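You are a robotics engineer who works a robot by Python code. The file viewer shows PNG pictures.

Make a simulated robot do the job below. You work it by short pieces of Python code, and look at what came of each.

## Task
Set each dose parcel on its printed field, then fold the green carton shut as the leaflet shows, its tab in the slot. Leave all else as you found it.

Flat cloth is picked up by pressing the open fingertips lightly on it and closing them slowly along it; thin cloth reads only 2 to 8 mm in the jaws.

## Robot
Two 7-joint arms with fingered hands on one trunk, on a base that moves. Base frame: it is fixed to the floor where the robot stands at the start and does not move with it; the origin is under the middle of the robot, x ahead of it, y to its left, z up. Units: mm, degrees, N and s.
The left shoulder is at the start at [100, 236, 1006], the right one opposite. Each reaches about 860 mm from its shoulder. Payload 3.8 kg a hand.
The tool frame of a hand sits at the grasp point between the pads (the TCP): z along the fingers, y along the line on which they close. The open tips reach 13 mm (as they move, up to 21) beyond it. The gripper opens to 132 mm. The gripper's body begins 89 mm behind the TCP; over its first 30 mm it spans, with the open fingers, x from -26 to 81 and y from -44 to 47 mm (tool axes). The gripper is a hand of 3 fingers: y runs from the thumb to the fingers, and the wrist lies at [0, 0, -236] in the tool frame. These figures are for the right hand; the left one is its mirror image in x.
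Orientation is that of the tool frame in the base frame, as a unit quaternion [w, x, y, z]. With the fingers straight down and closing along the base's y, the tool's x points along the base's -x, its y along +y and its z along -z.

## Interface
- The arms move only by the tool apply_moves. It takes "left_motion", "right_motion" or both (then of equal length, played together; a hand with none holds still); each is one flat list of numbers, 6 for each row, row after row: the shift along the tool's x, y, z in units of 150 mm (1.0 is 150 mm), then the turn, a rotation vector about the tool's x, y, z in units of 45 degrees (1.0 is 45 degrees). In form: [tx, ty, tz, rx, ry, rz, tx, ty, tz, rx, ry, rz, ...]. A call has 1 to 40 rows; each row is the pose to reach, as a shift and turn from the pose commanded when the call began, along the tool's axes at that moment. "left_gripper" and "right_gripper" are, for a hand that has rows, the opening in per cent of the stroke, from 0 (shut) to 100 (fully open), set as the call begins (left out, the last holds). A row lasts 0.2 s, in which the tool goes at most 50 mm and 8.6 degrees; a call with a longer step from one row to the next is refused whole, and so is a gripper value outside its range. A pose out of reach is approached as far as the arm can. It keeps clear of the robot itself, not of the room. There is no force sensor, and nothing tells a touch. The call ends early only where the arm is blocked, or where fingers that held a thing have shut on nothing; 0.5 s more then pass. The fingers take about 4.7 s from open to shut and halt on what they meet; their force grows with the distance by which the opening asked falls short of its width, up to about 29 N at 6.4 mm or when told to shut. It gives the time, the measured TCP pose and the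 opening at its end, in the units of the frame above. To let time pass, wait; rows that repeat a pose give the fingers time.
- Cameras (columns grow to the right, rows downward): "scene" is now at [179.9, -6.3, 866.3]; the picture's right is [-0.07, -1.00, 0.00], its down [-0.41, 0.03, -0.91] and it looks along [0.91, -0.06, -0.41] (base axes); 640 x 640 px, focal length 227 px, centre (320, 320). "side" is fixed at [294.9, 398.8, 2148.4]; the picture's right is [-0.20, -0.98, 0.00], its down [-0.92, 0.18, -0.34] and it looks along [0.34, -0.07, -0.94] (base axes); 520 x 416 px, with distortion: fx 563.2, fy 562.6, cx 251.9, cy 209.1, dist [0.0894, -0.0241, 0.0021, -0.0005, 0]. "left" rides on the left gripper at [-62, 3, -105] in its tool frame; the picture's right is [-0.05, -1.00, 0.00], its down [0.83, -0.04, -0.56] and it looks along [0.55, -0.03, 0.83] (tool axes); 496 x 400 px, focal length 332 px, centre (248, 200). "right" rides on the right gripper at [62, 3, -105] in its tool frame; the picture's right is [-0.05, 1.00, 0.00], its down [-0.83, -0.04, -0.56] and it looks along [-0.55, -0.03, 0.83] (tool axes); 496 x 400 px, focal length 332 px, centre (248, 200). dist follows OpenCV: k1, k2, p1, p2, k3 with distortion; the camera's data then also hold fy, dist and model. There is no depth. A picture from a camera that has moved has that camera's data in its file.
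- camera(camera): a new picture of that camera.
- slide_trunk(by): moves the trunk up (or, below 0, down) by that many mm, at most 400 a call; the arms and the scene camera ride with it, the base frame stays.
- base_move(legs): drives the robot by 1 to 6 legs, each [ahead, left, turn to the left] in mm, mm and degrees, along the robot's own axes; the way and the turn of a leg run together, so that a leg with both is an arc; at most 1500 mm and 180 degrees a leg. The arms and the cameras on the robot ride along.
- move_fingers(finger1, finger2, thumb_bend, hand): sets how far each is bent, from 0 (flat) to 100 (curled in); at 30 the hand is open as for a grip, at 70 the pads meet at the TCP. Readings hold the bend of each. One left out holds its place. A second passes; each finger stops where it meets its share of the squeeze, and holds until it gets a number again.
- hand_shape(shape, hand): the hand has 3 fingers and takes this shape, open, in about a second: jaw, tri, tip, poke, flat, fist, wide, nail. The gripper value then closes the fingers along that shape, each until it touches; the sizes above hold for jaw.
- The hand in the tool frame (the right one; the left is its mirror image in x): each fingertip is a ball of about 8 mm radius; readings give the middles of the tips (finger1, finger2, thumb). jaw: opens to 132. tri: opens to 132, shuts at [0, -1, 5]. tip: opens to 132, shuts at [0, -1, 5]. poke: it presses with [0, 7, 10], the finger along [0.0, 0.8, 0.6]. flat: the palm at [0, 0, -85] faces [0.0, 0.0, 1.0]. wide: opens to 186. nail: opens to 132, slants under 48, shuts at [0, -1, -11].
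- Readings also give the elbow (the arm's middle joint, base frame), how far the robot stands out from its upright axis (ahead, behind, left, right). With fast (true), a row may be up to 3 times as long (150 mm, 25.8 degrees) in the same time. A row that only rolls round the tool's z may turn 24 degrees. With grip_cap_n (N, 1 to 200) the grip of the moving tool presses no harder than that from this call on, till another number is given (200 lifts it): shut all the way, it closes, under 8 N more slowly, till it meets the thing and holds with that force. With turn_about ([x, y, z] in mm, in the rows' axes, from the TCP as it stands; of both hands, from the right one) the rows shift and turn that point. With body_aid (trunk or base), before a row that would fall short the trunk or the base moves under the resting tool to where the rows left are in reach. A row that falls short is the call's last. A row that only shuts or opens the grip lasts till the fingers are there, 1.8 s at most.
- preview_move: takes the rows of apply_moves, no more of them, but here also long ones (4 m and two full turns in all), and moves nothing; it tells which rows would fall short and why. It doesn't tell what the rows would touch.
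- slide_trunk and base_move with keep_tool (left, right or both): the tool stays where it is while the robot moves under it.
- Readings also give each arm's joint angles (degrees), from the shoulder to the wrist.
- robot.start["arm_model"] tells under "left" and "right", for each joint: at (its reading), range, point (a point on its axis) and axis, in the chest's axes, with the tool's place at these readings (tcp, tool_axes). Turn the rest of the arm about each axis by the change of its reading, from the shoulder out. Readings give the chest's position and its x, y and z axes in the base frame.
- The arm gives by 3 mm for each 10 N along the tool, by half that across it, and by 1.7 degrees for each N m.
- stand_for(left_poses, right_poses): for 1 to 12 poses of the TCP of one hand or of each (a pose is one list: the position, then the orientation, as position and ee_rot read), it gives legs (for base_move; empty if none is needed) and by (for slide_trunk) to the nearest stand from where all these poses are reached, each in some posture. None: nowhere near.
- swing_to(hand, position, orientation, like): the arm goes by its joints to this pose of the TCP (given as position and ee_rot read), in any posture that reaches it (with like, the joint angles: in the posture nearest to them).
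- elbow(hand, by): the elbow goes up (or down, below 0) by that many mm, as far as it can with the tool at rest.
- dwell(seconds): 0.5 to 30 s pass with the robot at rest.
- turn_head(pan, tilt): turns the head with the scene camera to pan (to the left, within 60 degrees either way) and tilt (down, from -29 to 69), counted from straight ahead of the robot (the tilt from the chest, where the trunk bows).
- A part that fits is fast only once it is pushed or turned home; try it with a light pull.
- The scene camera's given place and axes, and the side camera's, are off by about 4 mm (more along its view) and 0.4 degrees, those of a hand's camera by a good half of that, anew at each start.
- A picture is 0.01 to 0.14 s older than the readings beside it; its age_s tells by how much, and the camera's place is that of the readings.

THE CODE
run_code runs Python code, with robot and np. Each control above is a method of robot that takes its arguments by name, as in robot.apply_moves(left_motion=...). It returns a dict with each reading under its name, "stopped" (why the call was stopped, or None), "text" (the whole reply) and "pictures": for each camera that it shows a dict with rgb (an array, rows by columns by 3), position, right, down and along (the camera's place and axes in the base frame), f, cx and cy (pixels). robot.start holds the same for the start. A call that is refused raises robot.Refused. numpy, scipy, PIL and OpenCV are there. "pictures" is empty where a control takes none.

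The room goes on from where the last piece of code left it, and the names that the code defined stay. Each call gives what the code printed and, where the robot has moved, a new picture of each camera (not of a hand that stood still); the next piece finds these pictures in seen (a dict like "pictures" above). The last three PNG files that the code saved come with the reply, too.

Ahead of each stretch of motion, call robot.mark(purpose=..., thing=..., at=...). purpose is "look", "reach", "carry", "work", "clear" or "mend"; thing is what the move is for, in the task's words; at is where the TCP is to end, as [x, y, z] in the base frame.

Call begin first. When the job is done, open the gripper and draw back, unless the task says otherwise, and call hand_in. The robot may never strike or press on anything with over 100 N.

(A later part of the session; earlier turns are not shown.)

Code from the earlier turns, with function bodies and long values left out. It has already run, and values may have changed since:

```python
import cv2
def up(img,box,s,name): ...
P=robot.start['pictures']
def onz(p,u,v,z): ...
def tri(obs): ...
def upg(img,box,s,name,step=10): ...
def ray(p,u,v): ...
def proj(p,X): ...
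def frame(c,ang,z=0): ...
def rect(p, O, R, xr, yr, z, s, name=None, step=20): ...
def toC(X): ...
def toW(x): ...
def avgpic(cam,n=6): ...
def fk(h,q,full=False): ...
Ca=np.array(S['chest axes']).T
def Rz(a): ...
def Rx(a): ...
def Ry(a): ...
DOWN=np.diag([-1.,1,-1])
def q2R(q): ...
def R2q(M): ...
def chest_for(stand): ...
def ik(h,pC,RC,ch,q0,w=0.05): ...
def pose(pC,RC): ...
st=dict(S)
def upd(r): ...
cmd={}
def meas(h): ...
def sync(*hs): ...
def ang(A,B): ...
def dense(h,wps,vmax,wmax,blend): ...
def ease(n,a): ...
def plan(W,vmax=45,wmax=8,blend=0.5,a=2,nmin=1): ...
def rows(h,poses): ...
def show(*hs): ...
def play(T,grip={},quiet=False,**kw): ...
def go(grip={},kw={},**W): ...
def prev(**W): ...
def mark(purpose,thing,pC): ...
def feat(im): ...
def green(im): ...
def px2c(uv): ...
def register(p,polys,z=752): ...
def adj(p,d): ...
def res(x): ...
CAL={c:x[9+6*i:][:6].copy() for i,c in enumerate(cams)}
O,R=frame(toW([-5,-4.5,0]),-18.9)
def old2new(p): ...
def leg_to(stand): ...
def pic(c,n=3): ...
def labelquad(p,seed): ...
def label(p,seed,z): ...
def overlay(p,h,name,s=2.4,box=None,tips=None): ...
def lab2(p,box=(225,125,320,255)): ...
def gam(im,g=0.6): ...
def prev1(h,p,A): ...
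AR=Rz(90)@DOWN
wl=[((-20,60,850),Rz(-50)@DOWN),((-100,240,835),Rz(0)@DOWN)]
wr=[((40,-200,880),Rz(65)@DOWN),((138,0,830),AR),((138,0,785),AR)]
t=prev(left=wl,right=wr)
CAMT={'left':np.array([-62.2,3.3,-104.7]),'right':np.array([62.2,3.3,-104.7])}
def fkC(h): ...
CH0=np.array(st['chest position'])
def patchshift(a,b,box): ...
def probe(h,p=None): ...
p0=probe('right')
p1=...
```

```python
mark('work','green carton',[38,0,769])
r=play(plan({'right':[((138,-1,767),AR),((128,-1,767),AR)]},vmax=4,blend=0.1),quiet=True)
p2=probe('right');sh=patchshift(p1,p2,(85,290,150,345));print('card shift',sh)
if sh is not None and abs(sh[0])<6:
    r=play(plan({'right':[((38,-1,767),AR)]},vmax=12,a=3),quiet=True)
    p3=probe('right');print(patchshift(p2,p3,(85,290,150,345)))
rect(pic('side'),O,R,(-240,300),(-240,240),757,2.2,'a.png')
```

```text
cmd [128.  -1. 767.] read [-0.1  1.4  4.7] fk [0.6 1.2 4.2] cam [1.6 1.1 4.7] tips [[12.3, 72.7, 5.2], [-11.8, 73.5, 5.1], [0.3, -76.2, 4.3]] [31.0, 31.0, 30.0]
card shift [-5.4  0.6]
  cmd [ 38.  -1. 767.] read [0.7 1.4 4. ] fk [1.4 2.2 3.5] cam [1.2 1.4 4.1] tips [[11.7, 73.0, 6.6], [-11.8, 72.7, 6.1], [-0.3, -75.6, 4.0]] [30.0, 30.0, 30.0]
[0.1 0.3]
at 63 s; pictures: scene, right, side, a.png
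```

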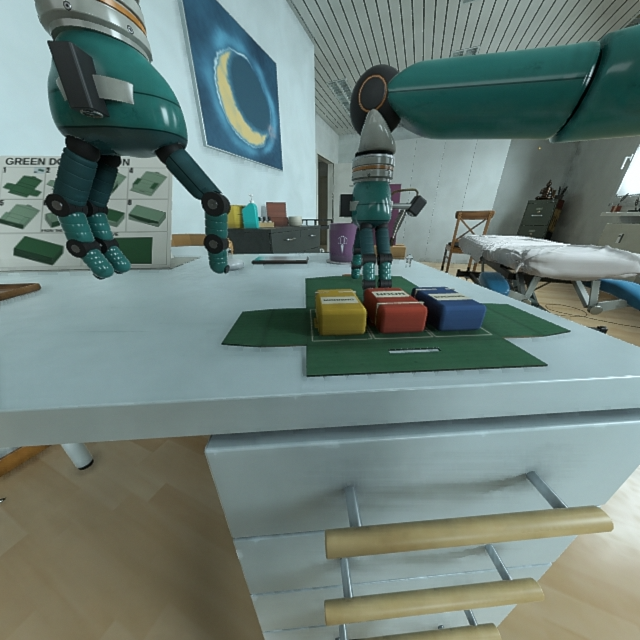

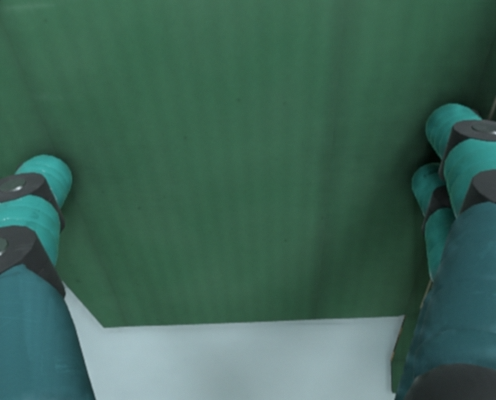

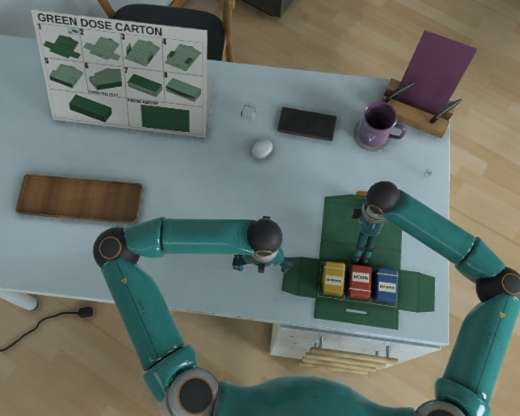

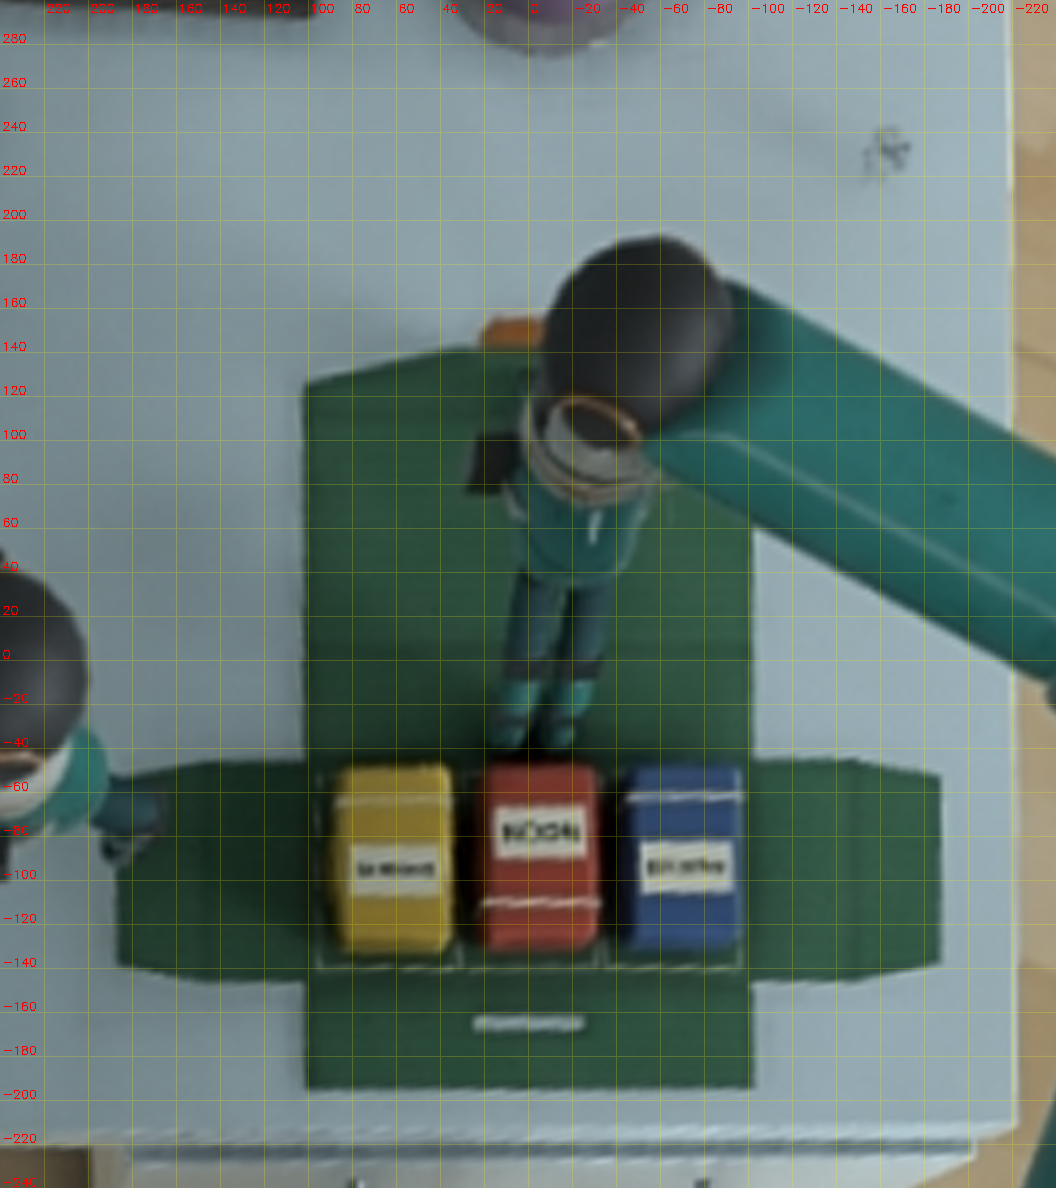

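```python
mark('reach','tab of the green carton',[143,0,765])
r=go(right=[((38,-1,785),AR)],vmax=15)
r=go(right=[((143,-1,785),AR)],grip={'right':20},vmax=8)
Q2=pic('right');probe('right');overlay(Q2,'right','a.png')
rect(Q2,O,R,(80,220),(-60,100),757,6,'b.png',step=10)
```

```text
right pos [ 38.3   0.2 785.9] err [0.3 1.2 0.9] ang 0.2 gap 129.9 q [107.2, 52.1, -62.1, 93.0, 85.7, -97.0, -115.7]
right pos [141.8   0.7 784.2] err [-1.2  1.7 -0.8] ang 0.2 gap 24.9 q [113.2, 39.5, -63.6, 58.0, 82.0, -95.8, -137.2]
  cmd [143.  -1. 785.] read [-1.2  1.7 -0.8] fk [-1.1  3.2  0.5] cam [-0.6  2.6  0.1] tips [[11.9, 21.1, -11.5], [-11.7, 21.3, -11.4], [0.3, -22.6, -11.2]] [67.0, 68.0, 51.0]
at 68 s; pictures: scene, right, side, a.png, b.png
```

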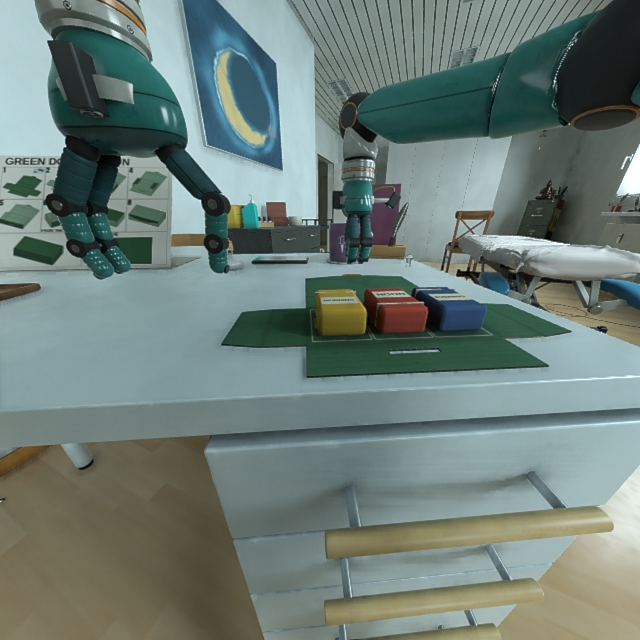

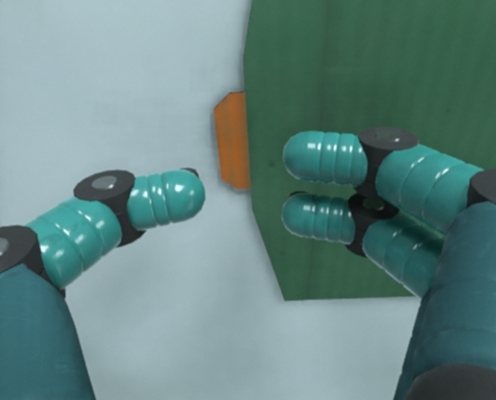

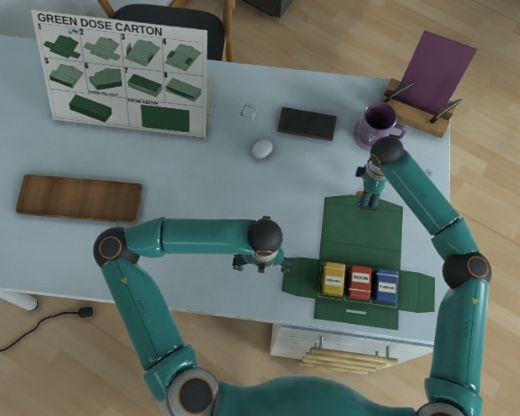

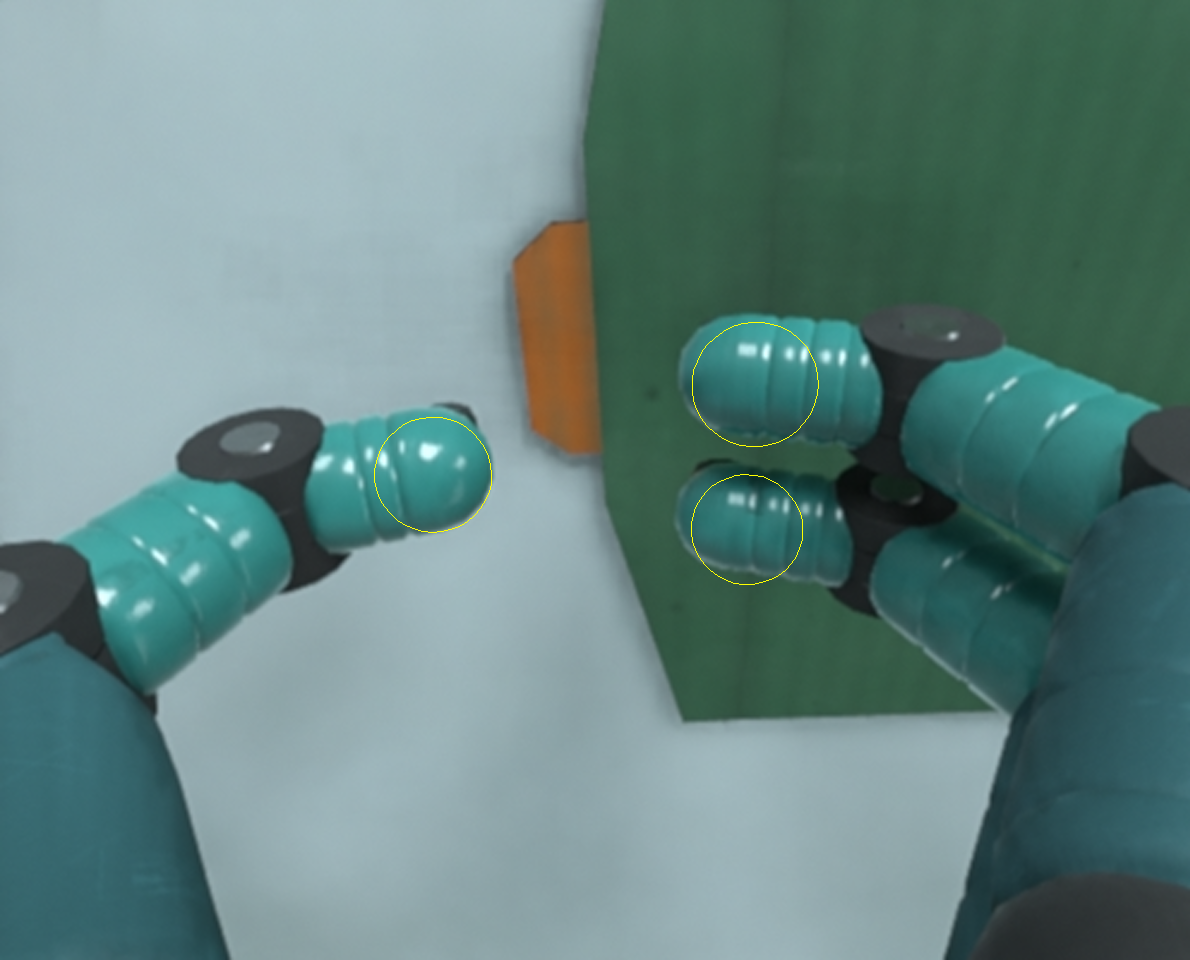

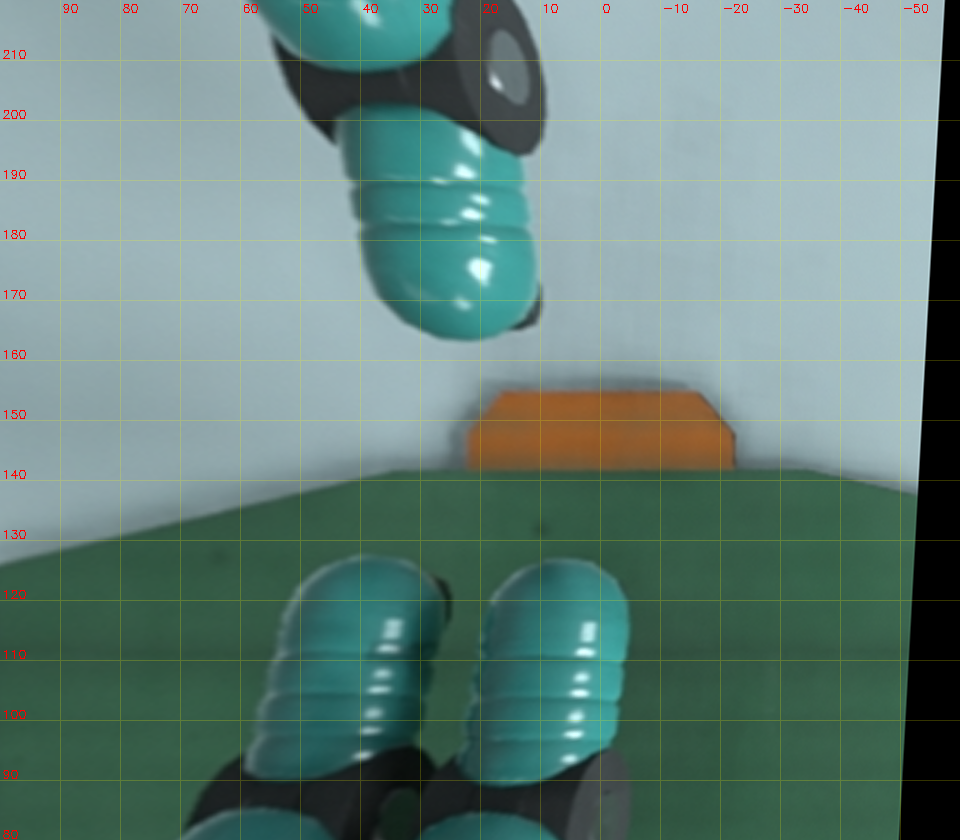

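```python
AT=Ry(3)@AR
p0=Q2
for z in(758,755):
    r=play(plan({'right':[((144,-1,z),AT)]},vmax=10),quiet=True)
    p1=probe('right');print('  shift',patchshift(p0,p1,(110,175,195,225)),patchshift(p0,p1,(292,135,400,175)))
upg(gam(p1['rgb'],0.8),(120,100,380,300),4.5,'a.png')
```

```text
cmd [144.  -1. 758.] read [1.  2.3 0.1] fk [0.4 2.7 0.2] cam [ 0.9  1.3 -0.4] tips [[11.9, 21.1, -11.5], [-11.7, 21.3, -11.4], [0.3, -22.6, -11.2]] [67.0, 68.0, 51.0]
  shift [0.2 0. ] [0.1 0.1]
  cmd [144.  -1. 755.] read [-0.4  3.5  1. ] fk [0.1 3.4 1.3] cam [-0.9  2.9 -0.3] tips [[11.9, 21.1, -11.5], [-12.6, 20.0, -11.1], [0.3, -22.6, -11.2]] [67.0, 68.0, 51.0]
  shift [ 0.2 -0. ] [0.  0.2]
at 70 s; pictures: scene, right, side, a.png
```

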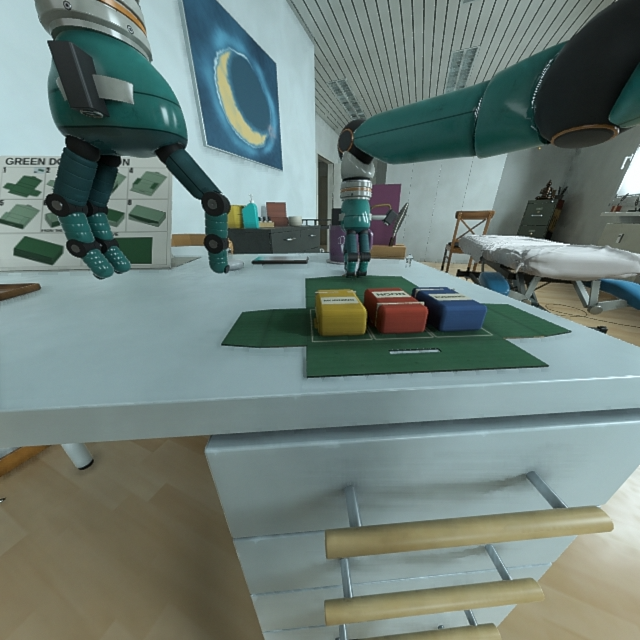

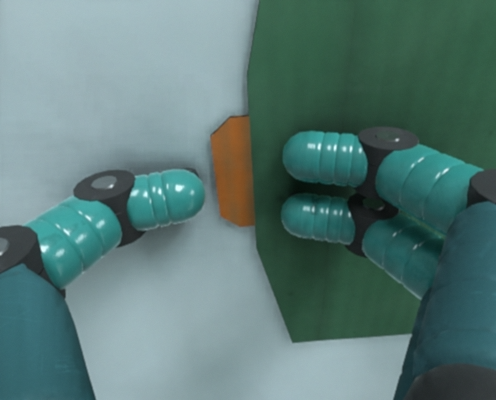

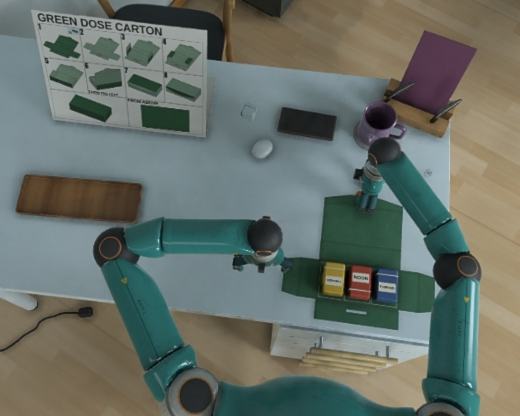

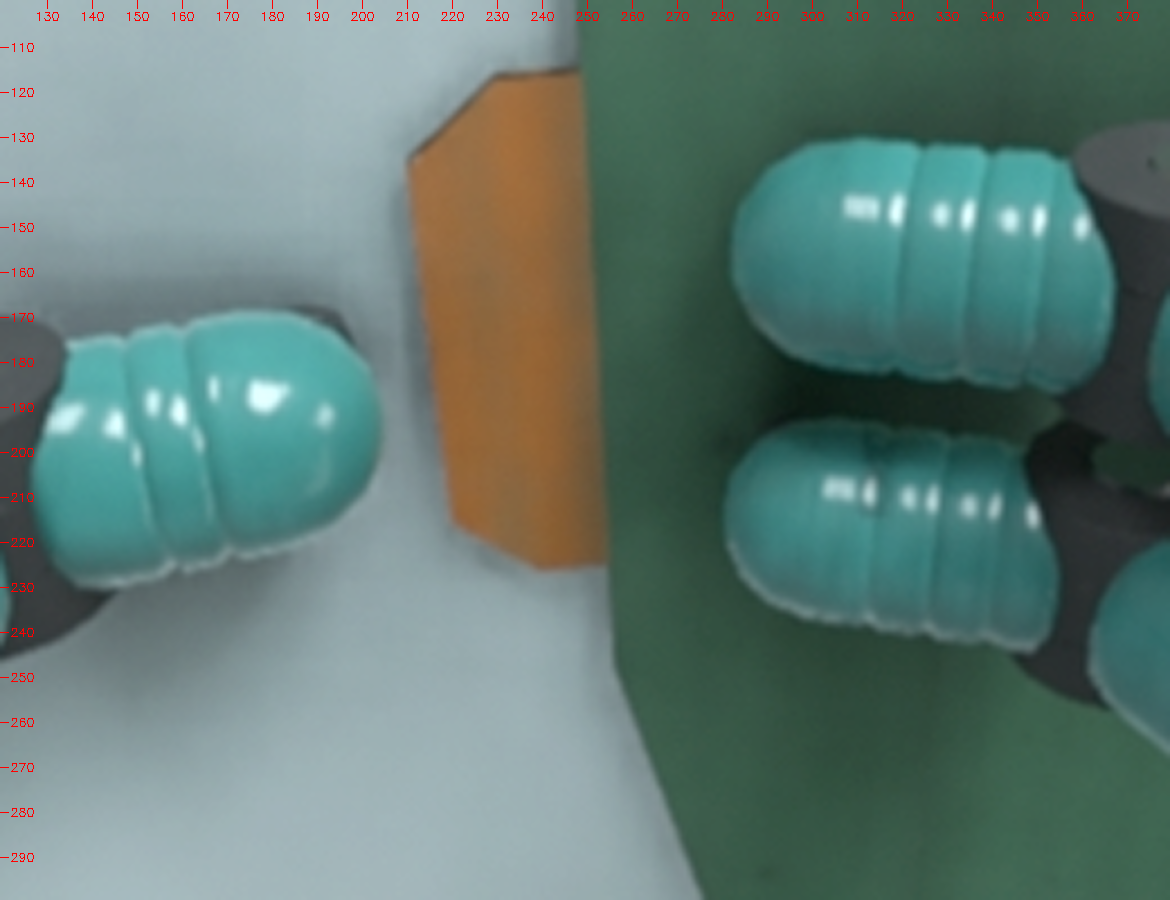

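```python
pa=p1
r=play(plan({'right':[((142,-1,753),AT)]},vmax=10),quiet=True)
p1=probe('right');print('  shift',patchshift(p0,p1,(110,175,195,225)),patchshift(p0,p1,(292,135,400,175)),'card',patchshift(pa,p1,(205,105,255,160)))
upg(gam(p1['rgb'],0.8),(120,100,380,300),4.5,'a.png')
```

```text
cmd [142.  -1. 753.] read [1.9 2.7 2.9] fk [0.9 2.9 2.2] cam [1.4 3.1 1.7] tips [[11.9, 21.1, -11.5], [-12.3, 20.5, -10.8], [0.3, -22.6, -11.2]] [68.0, 68.0, 51.0]
  shift [-0.4  0. ] [-1.1  0.7] card [-2.5  1.6]
at 70 s; pictures: scene, side, a.png
```

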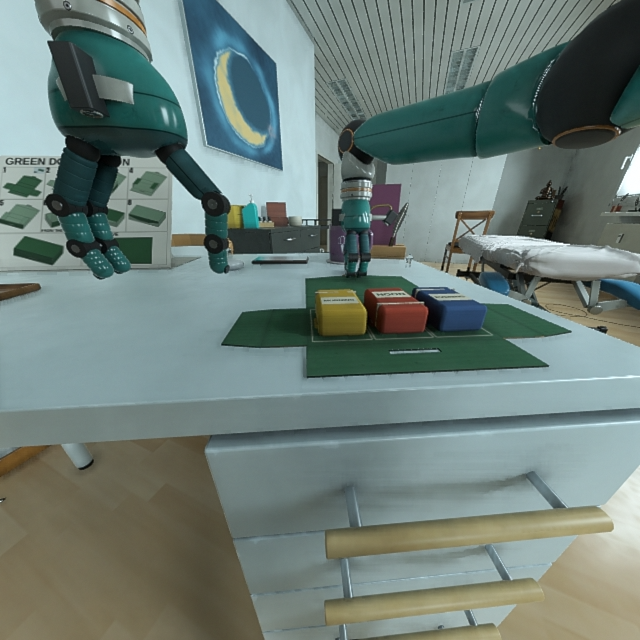

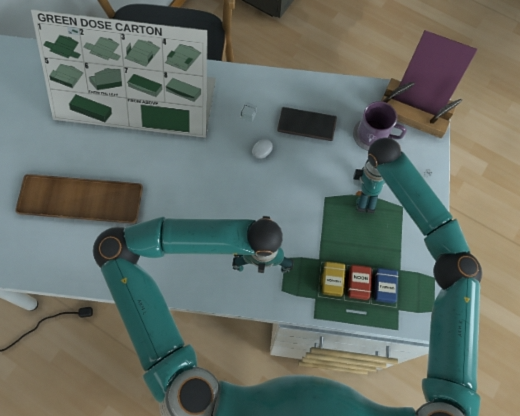

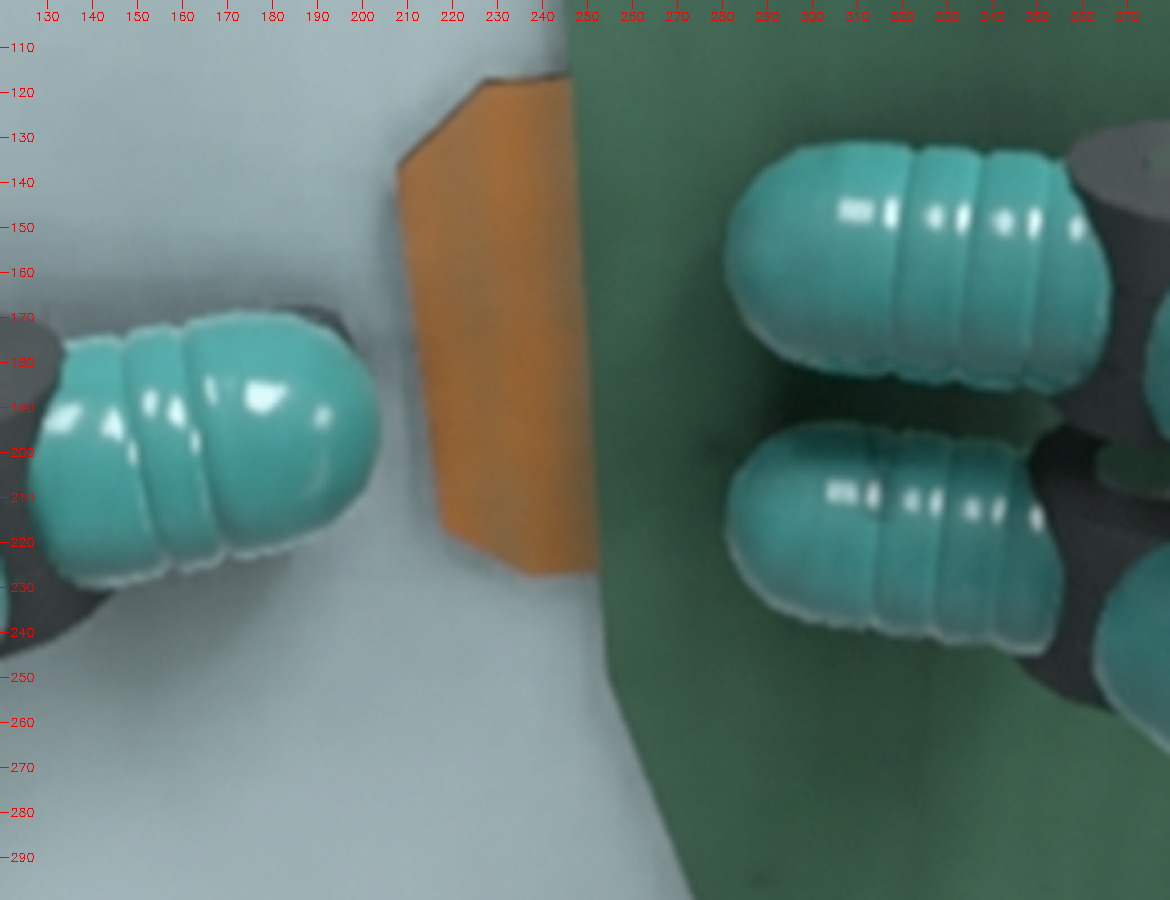

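```python
mark('work','tab of the green carton',[142,0,755])
r=play({'right':[cmd['right']]},grip={'right':9},quiet=True,grip_cap_n=12)
p1=probe('right');print(st['right_finger_gap'])
upg(gam(p1['rgb'],0.8),(120,100,380,300),4.5,'a.png')
```

```text
cmd [142.  -1. 753.] read [1.3 1.7 0.6] fk [0.8 2.2 1.1] cam [1.2 1.  1.4] tips [[11.6, 9.2, -13.7], [-11.5, 9.1, -13.3], [-0.5, -11.1, -14.5]] [75.0, 75.0, 91.0]
7.8
at 72 s; pictures: scene, right, side, a.png
```

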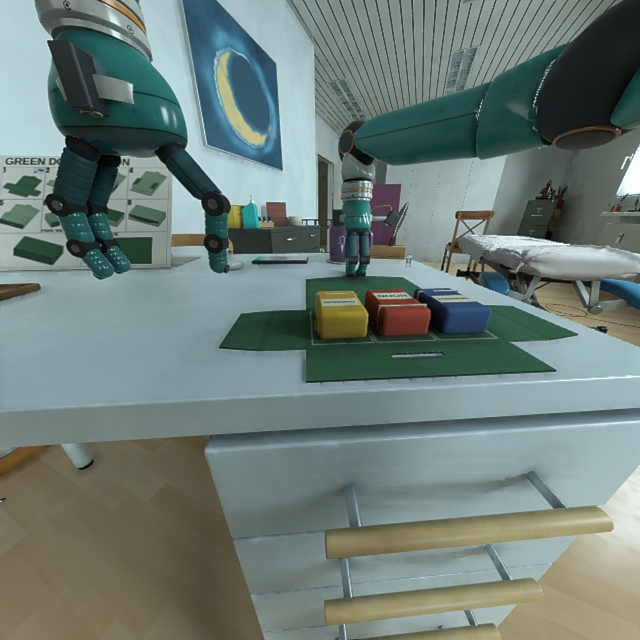

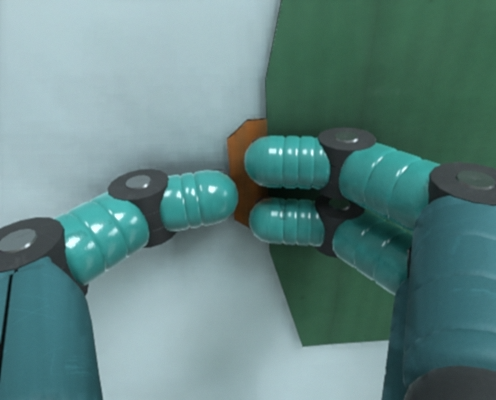

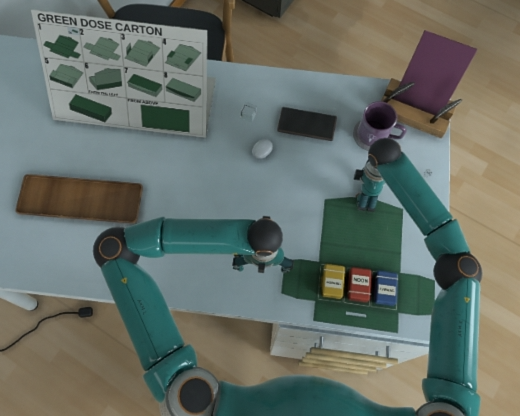

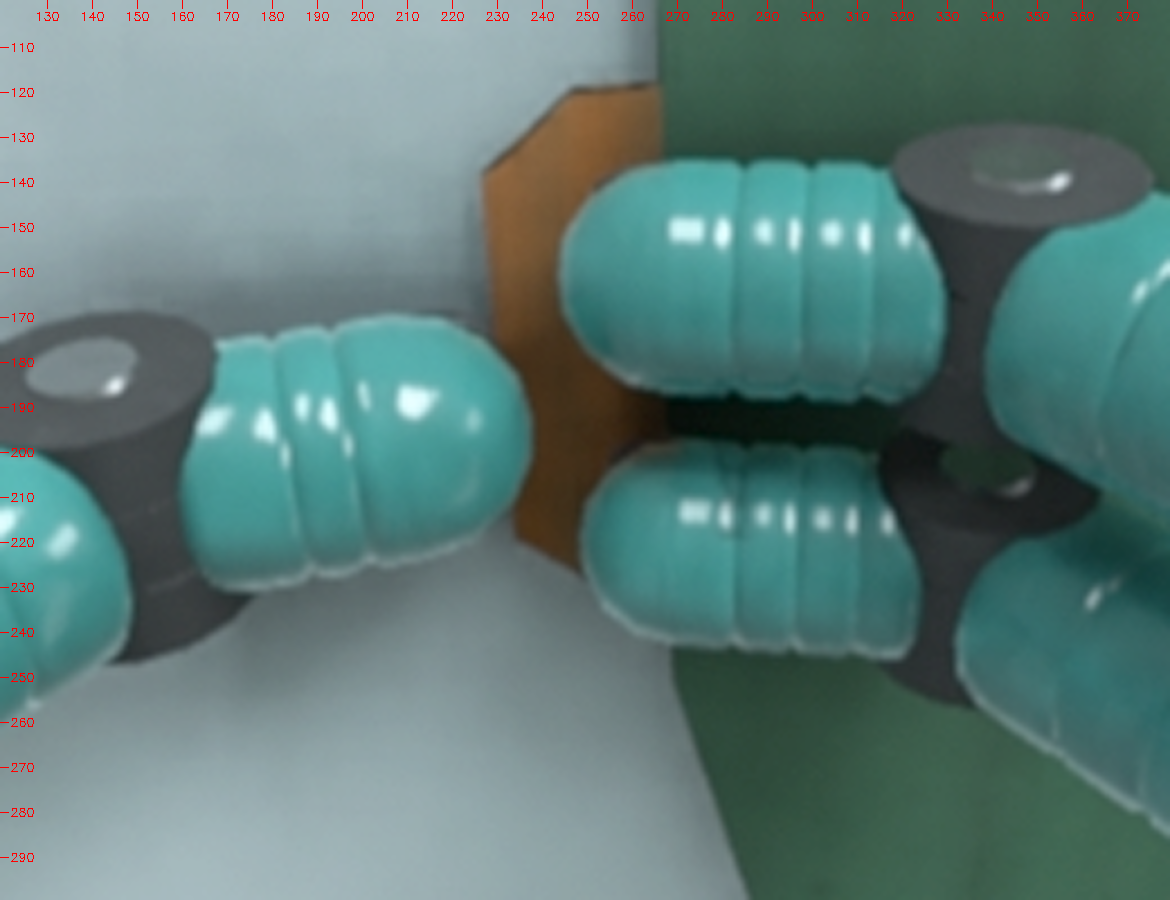

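```python
def toolcam(h):
    if h=='right': p=dict(position=np.array([62.,3,-105]),right=np.array([-0.052,0.9986,0]),down=np.array([-0.83,-0.043,-0.556]),along=np.array([-0.555,-0.029,0.831]),f=331.6,cx=248,cy=200)
    else: p=dict(position=np.array([-62.,3,-105]),right=np.array([-0.052,-0.9986,0]),down=np.array([0.83,-0.043,-0.556]),along=np.array([0.555,-0.029,0.831]),f=331.6,cx=248,cy=200)
    return adj(p,CAL[h])
def onx(h,u,v,x):
    o,d=ray(toolcam(h),u,v);return o+d*(x-o[0])/d[0]
for nm,pts_ in {'nail25 thumb':[(180,195,0),(104,182,9.5),(2,247,10.5)],'nail25 f1':[(310,157,12),(387,136,21.5)],
 'nail8 thumb':[(213,196,0),(138,181,9.5),(17,242,10.5)],'nail8 f1':[(271,161,12),(346,136,21.5),(478,180,22.5)],
 'jaw46 thumb':[(159,171,0),(114,179,9.5),(7,244,10.5)],'jaw46 f1':[(331,136,12),(392,127,21.5),(482,180,22.5)]}.items():
    X=[onx('right',*a) for a in pts_];d=X[0]-X[1];print(nm,X,'slant %.0f len %.0f'%(np.degrees(np.arctan2(abs(d[1]),d[2])),np.hypot(d[1],d[2])))
print('nail corner',[onx('right',194,169,x) for x in(3,4,5,6)])
s=avgpic('scene',8)
upg(gam(s['rgb'],0.8),(50,180,250,290),6.5,'a.png')
upg(gam(P['scene']['rgb'],0.8),(125,150,175,205),18,'b.png',step=5)
upg(gam(Q2['rgb'],0.7),(130,150,220,235),11,'c.png',step=5)
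```

```text
nail25 thumb [array([  0. , -22.7,  -8.4]), array([  9.5, -44.3, -13.5]), array([ 10.5, -57.6, -43.9])] slant 77 len 22
nail25 f1 [array([12. , 20.9, -8.3]), array([ 21.5,  40.6, -16.3])] slant 68 len 21
nail8 thumb [array([  0. , -11.2,  -9.9]), array([  9.5, -33.4, -13.9]), array([ 10.5, -54.9, -42.3])] slant 80 len 22
nail8 f1 [array([12. ,  8.5, -9.7]), array([ 21.5,  29.6, -14.9]), array([ 22.5,  50.2, -42.9])] slant 76 len 22
jaw46 thumb [array([  0. , -33.9,   9.5]), array([  9.5, -41.6, -11.9]), array([ 10.5, -57. , -42.9])] slant 20 len 23
jaw46 f1 [array([12. , 30.7,  7. ]), array([ 21.5,  44.2, -10.2]), array([ 22.5,  51. , -43. ])] slant 38 len 22
nail corner [array([  3. , -19.1,   4.2]), array([  4. , -18.7,   2.3]), array([  5. , -18.3,   0.5]), array([  6. , -17.9,  -1.4])]
at 72 s; pictures: a.png, b.png, c.png
```

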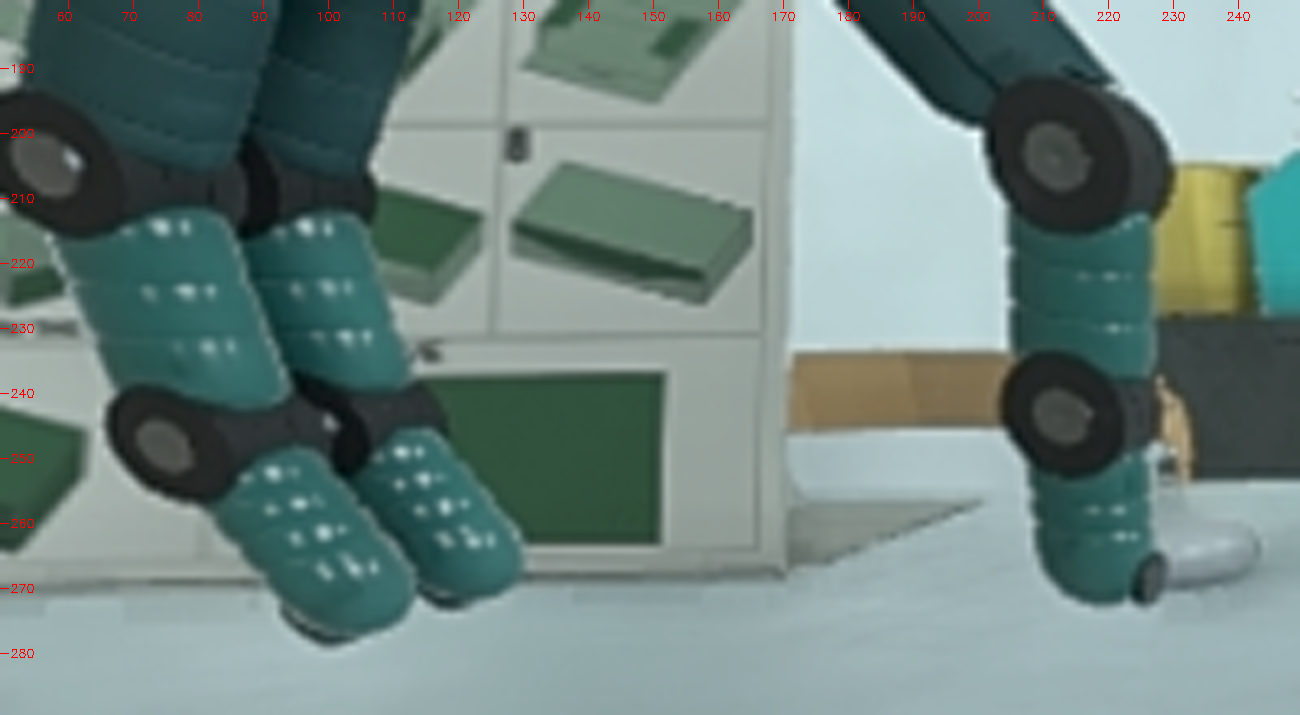

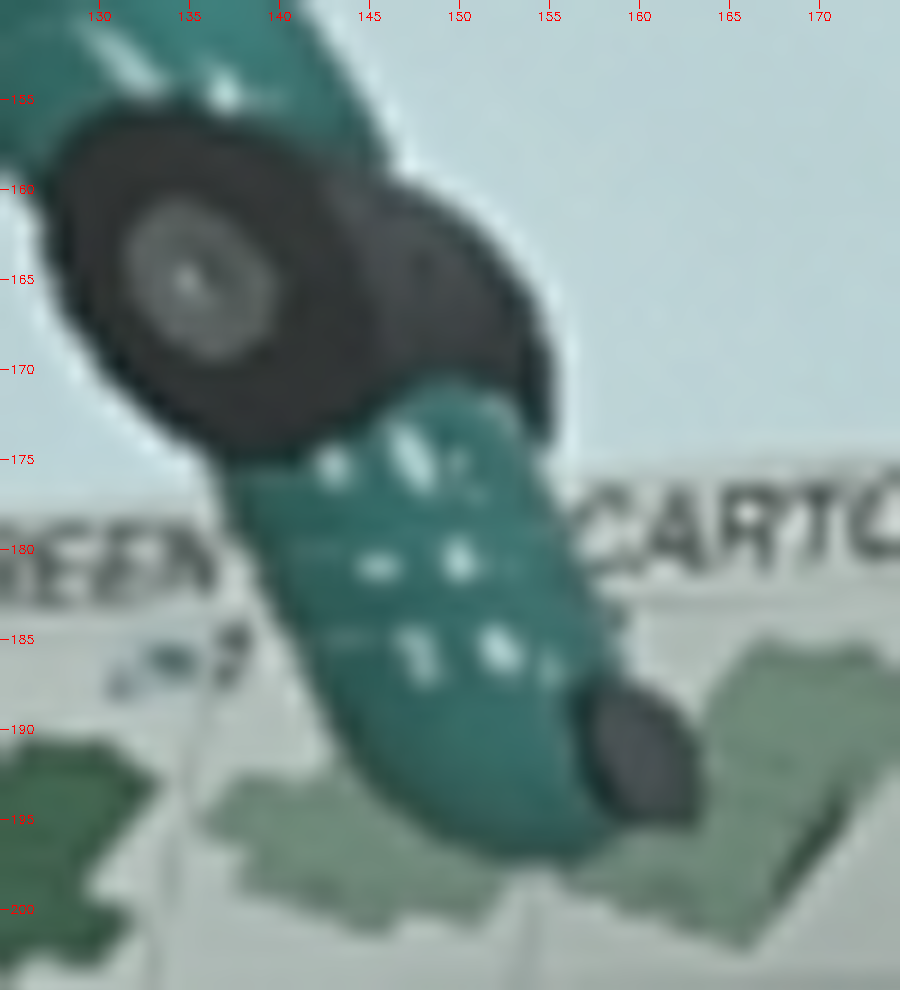

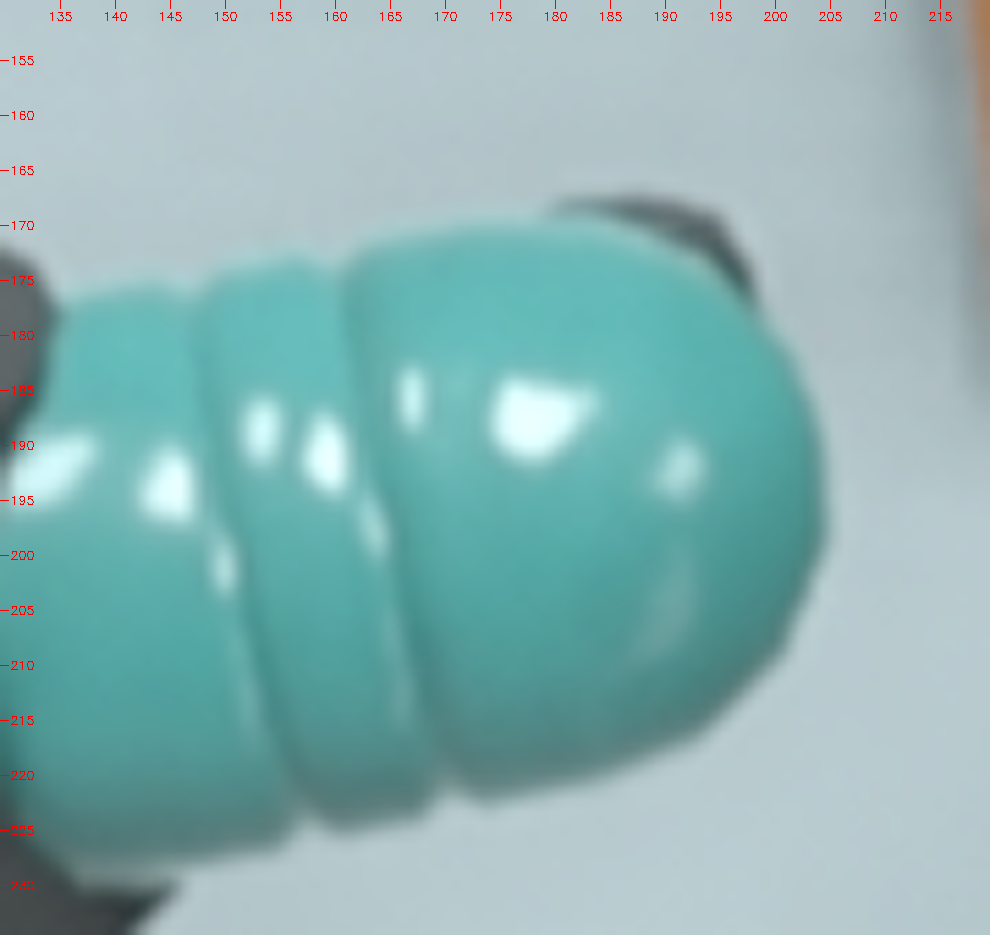

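```python
AL=Rx(-0.5)@DOWN;AT=Ry(4)@AR
wl=[((-20,60,835),AL),((-15,0,815),AL),((-15,0,780),AL)]
wr=[((142,-2.5,762),AT),((131,-2.5,760),AT)]
t=prev(left=wl,right=wr)
if 'every row is in reach' in t:
    mark('reach','green carton (hold it down)',[-15,0,769])
    r=go(left=wl,right=[((142,-2.5,760),AT)],grip={'left':100,'right':23},vmax=35)
    l0=probe('left')
    r=go(left=[((-15,0,767.5),AL)],right=[((129,-2.5,758),AT)],vmax=6)
    l1=probe('left');p0=probe('right')
    rect(adj(p0,CAL['right']),O,R,(80,220),(-60,100),757,6,'b.png',step=10)
```

```text
9 every row is in reach
left fingertips at the last pose, as now bent (base frame): [[647.0, 93.0, 774.0], [625.0, 102.0, 774.0], [602.0, -2.0, 777.0]]
right fingertips at the last pose, as now bent (base frame): [[746.0, -10.0, 774.0], [754.0, 13.0, 774.0], [769.0, -5.0, 774.0]]
left pos [-15.9   0.4 780.3] err [-0.9  0.4  0.3] ang 0.3 gap 131.8 q [120.5, 21.6, -72.7, 75.8, -92.0, 91.8, -10.5]
right pos [141.9  -0.4 760.7] err [-0.1  2.1  0.7] ang 0.5 gap 31.5 q [112.0, 36.4, -63.6, 50.9, 82.4, -96.1, -141.5]
  cmd [-15.   0. 780.] read [-0.9  0.4  0.3] fk [-1.6  1.5 -0.6] cam [-0.4  0.9 -0.3] tips [[-11.3, 73.2, 6.1], [12.0, 74.2, 6.1], [0.5, -75.5, 4.5]] [30.0, 30.0, 30.0]
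left pos [-15.9   1.3 772.3] err [-0.9  1.3  4.8] ang 0.4 gap 131.8 q [119.9, 21.2, -73.2, 75.5, -92.7, 91.3, -10.7]
right pos [128.1   0.5 759.5] err [-0.9  3.   1.5] ang 0.1 gap 31.5 q [111.7, 38.6, -65.5, 56.1, 84.7, -95.7, -138.3]
  cmd [-15.    0.  767.5] read [-0.9  1.3  4.8] fk [-1.1  1.2  3.6] cam [-1.  1.  3.] tips [[-12.5, 75.2, 4.6], [12.5, 75.2, 4.7], [0.5, -75.5, 4.5]] [29.0, 29.0, 29.0]
  cmd [129.   -2.5 758. ] read [-0.9  3.   1.5] fk [0.1 3.  0.9] cam [0.6 2.3 0.5] tips [[11.9, 23.9, -11.6], [-11.1, 22.6, -10.3], [0.2, -24.0, -12.1]] [65.0, 66.0, 50.0]
at 76 s; pictures: scene, right, left, side, b.png
```

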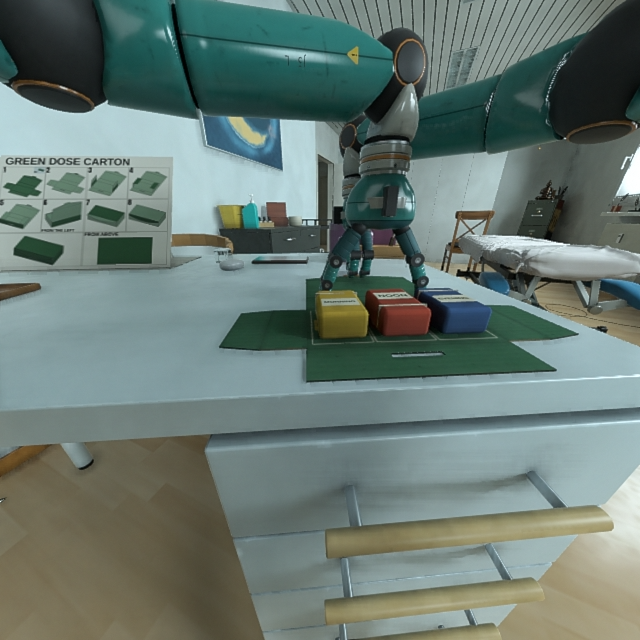

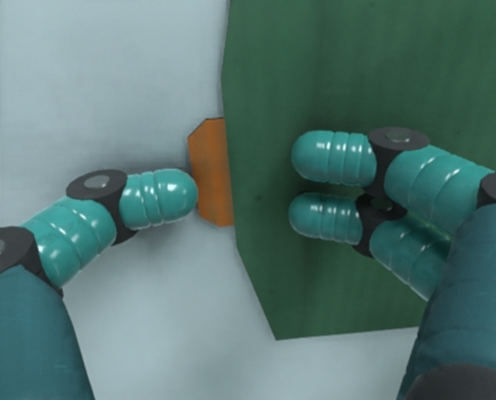

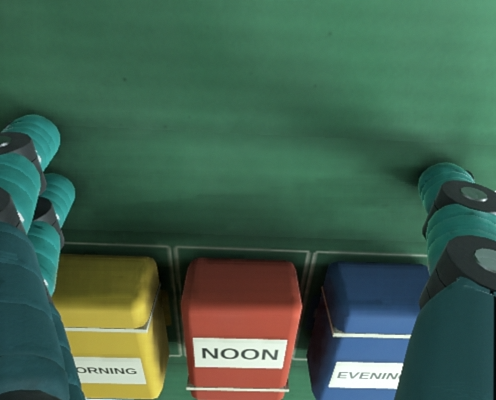

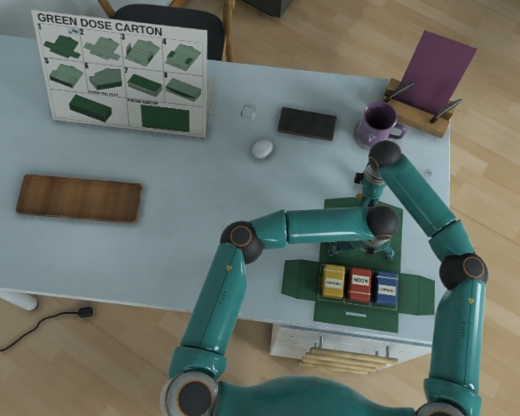

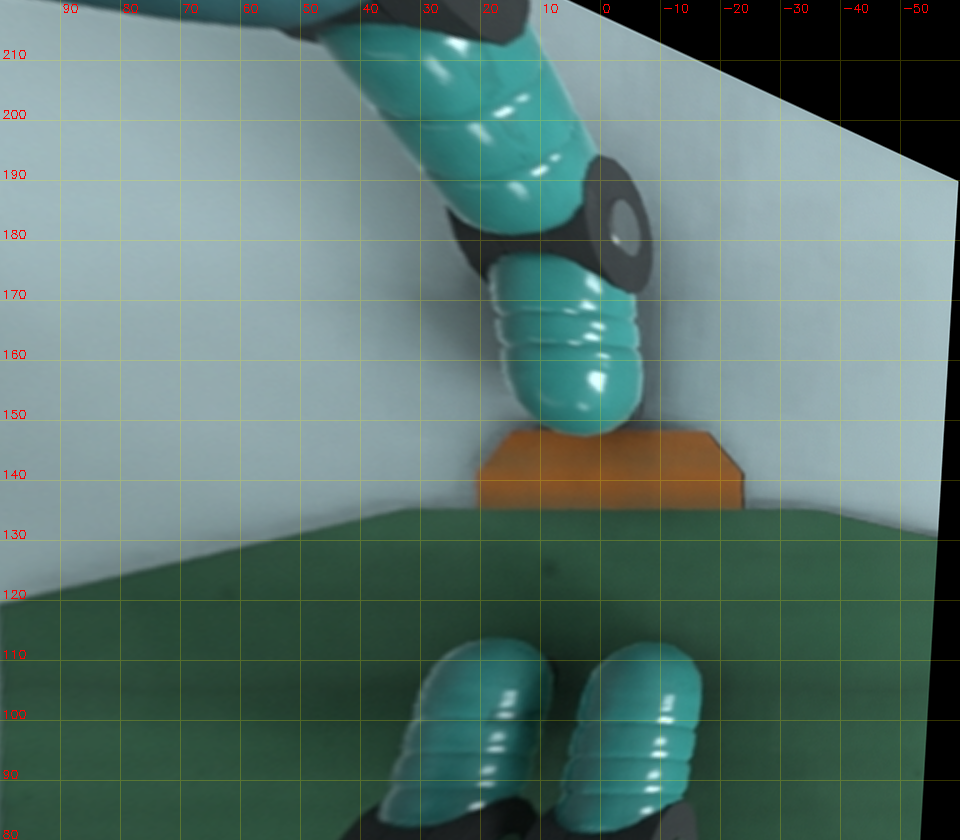

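```python
mark('work','tab of the green carton',[118,0,761])
r=play(plan({'right':[((131,-2.5,754),AT)]},vmax=4),quiet=True)
pa=probe('right')
r=play(plan({'right':[((124.5,-2.5,754),AT)]},vmax=2.5),quiet=True)
p1=probe('right')
upg(gam(pa['rgb'],0.8),(100,100,360,260),4.5,'a.png')
upg(gam(p1['rgb'],0.8),(100,100,360,260),4.5,'b.png')
```

```text
cmd [131.   -2.5 754. ] read [-0.8  1.9  2.5] fk [-0.1  1.7  2.7] cam [-0.4  0.4  1.9] tips [[11.9, 23.9, -11.6], [-11.1, 22.6, -10.3], [0.2, -24.0, -12.1]] [65.0, 66.0, 50.0]
  cmd [124.5  -2.5 754. ] read [2.  0.2 2.2] fk [2.1 0.7 3.1] cam [1.1 2.4 2.4] tips [[11.9, 23.9, -11.6], [-11.1, 22.6, -10.3], [-0.1, -26.7, -11.6]] [65.0, 66.0, 48.0]
at 78 s; pictures: scene, right, side, a.png, b.png
```

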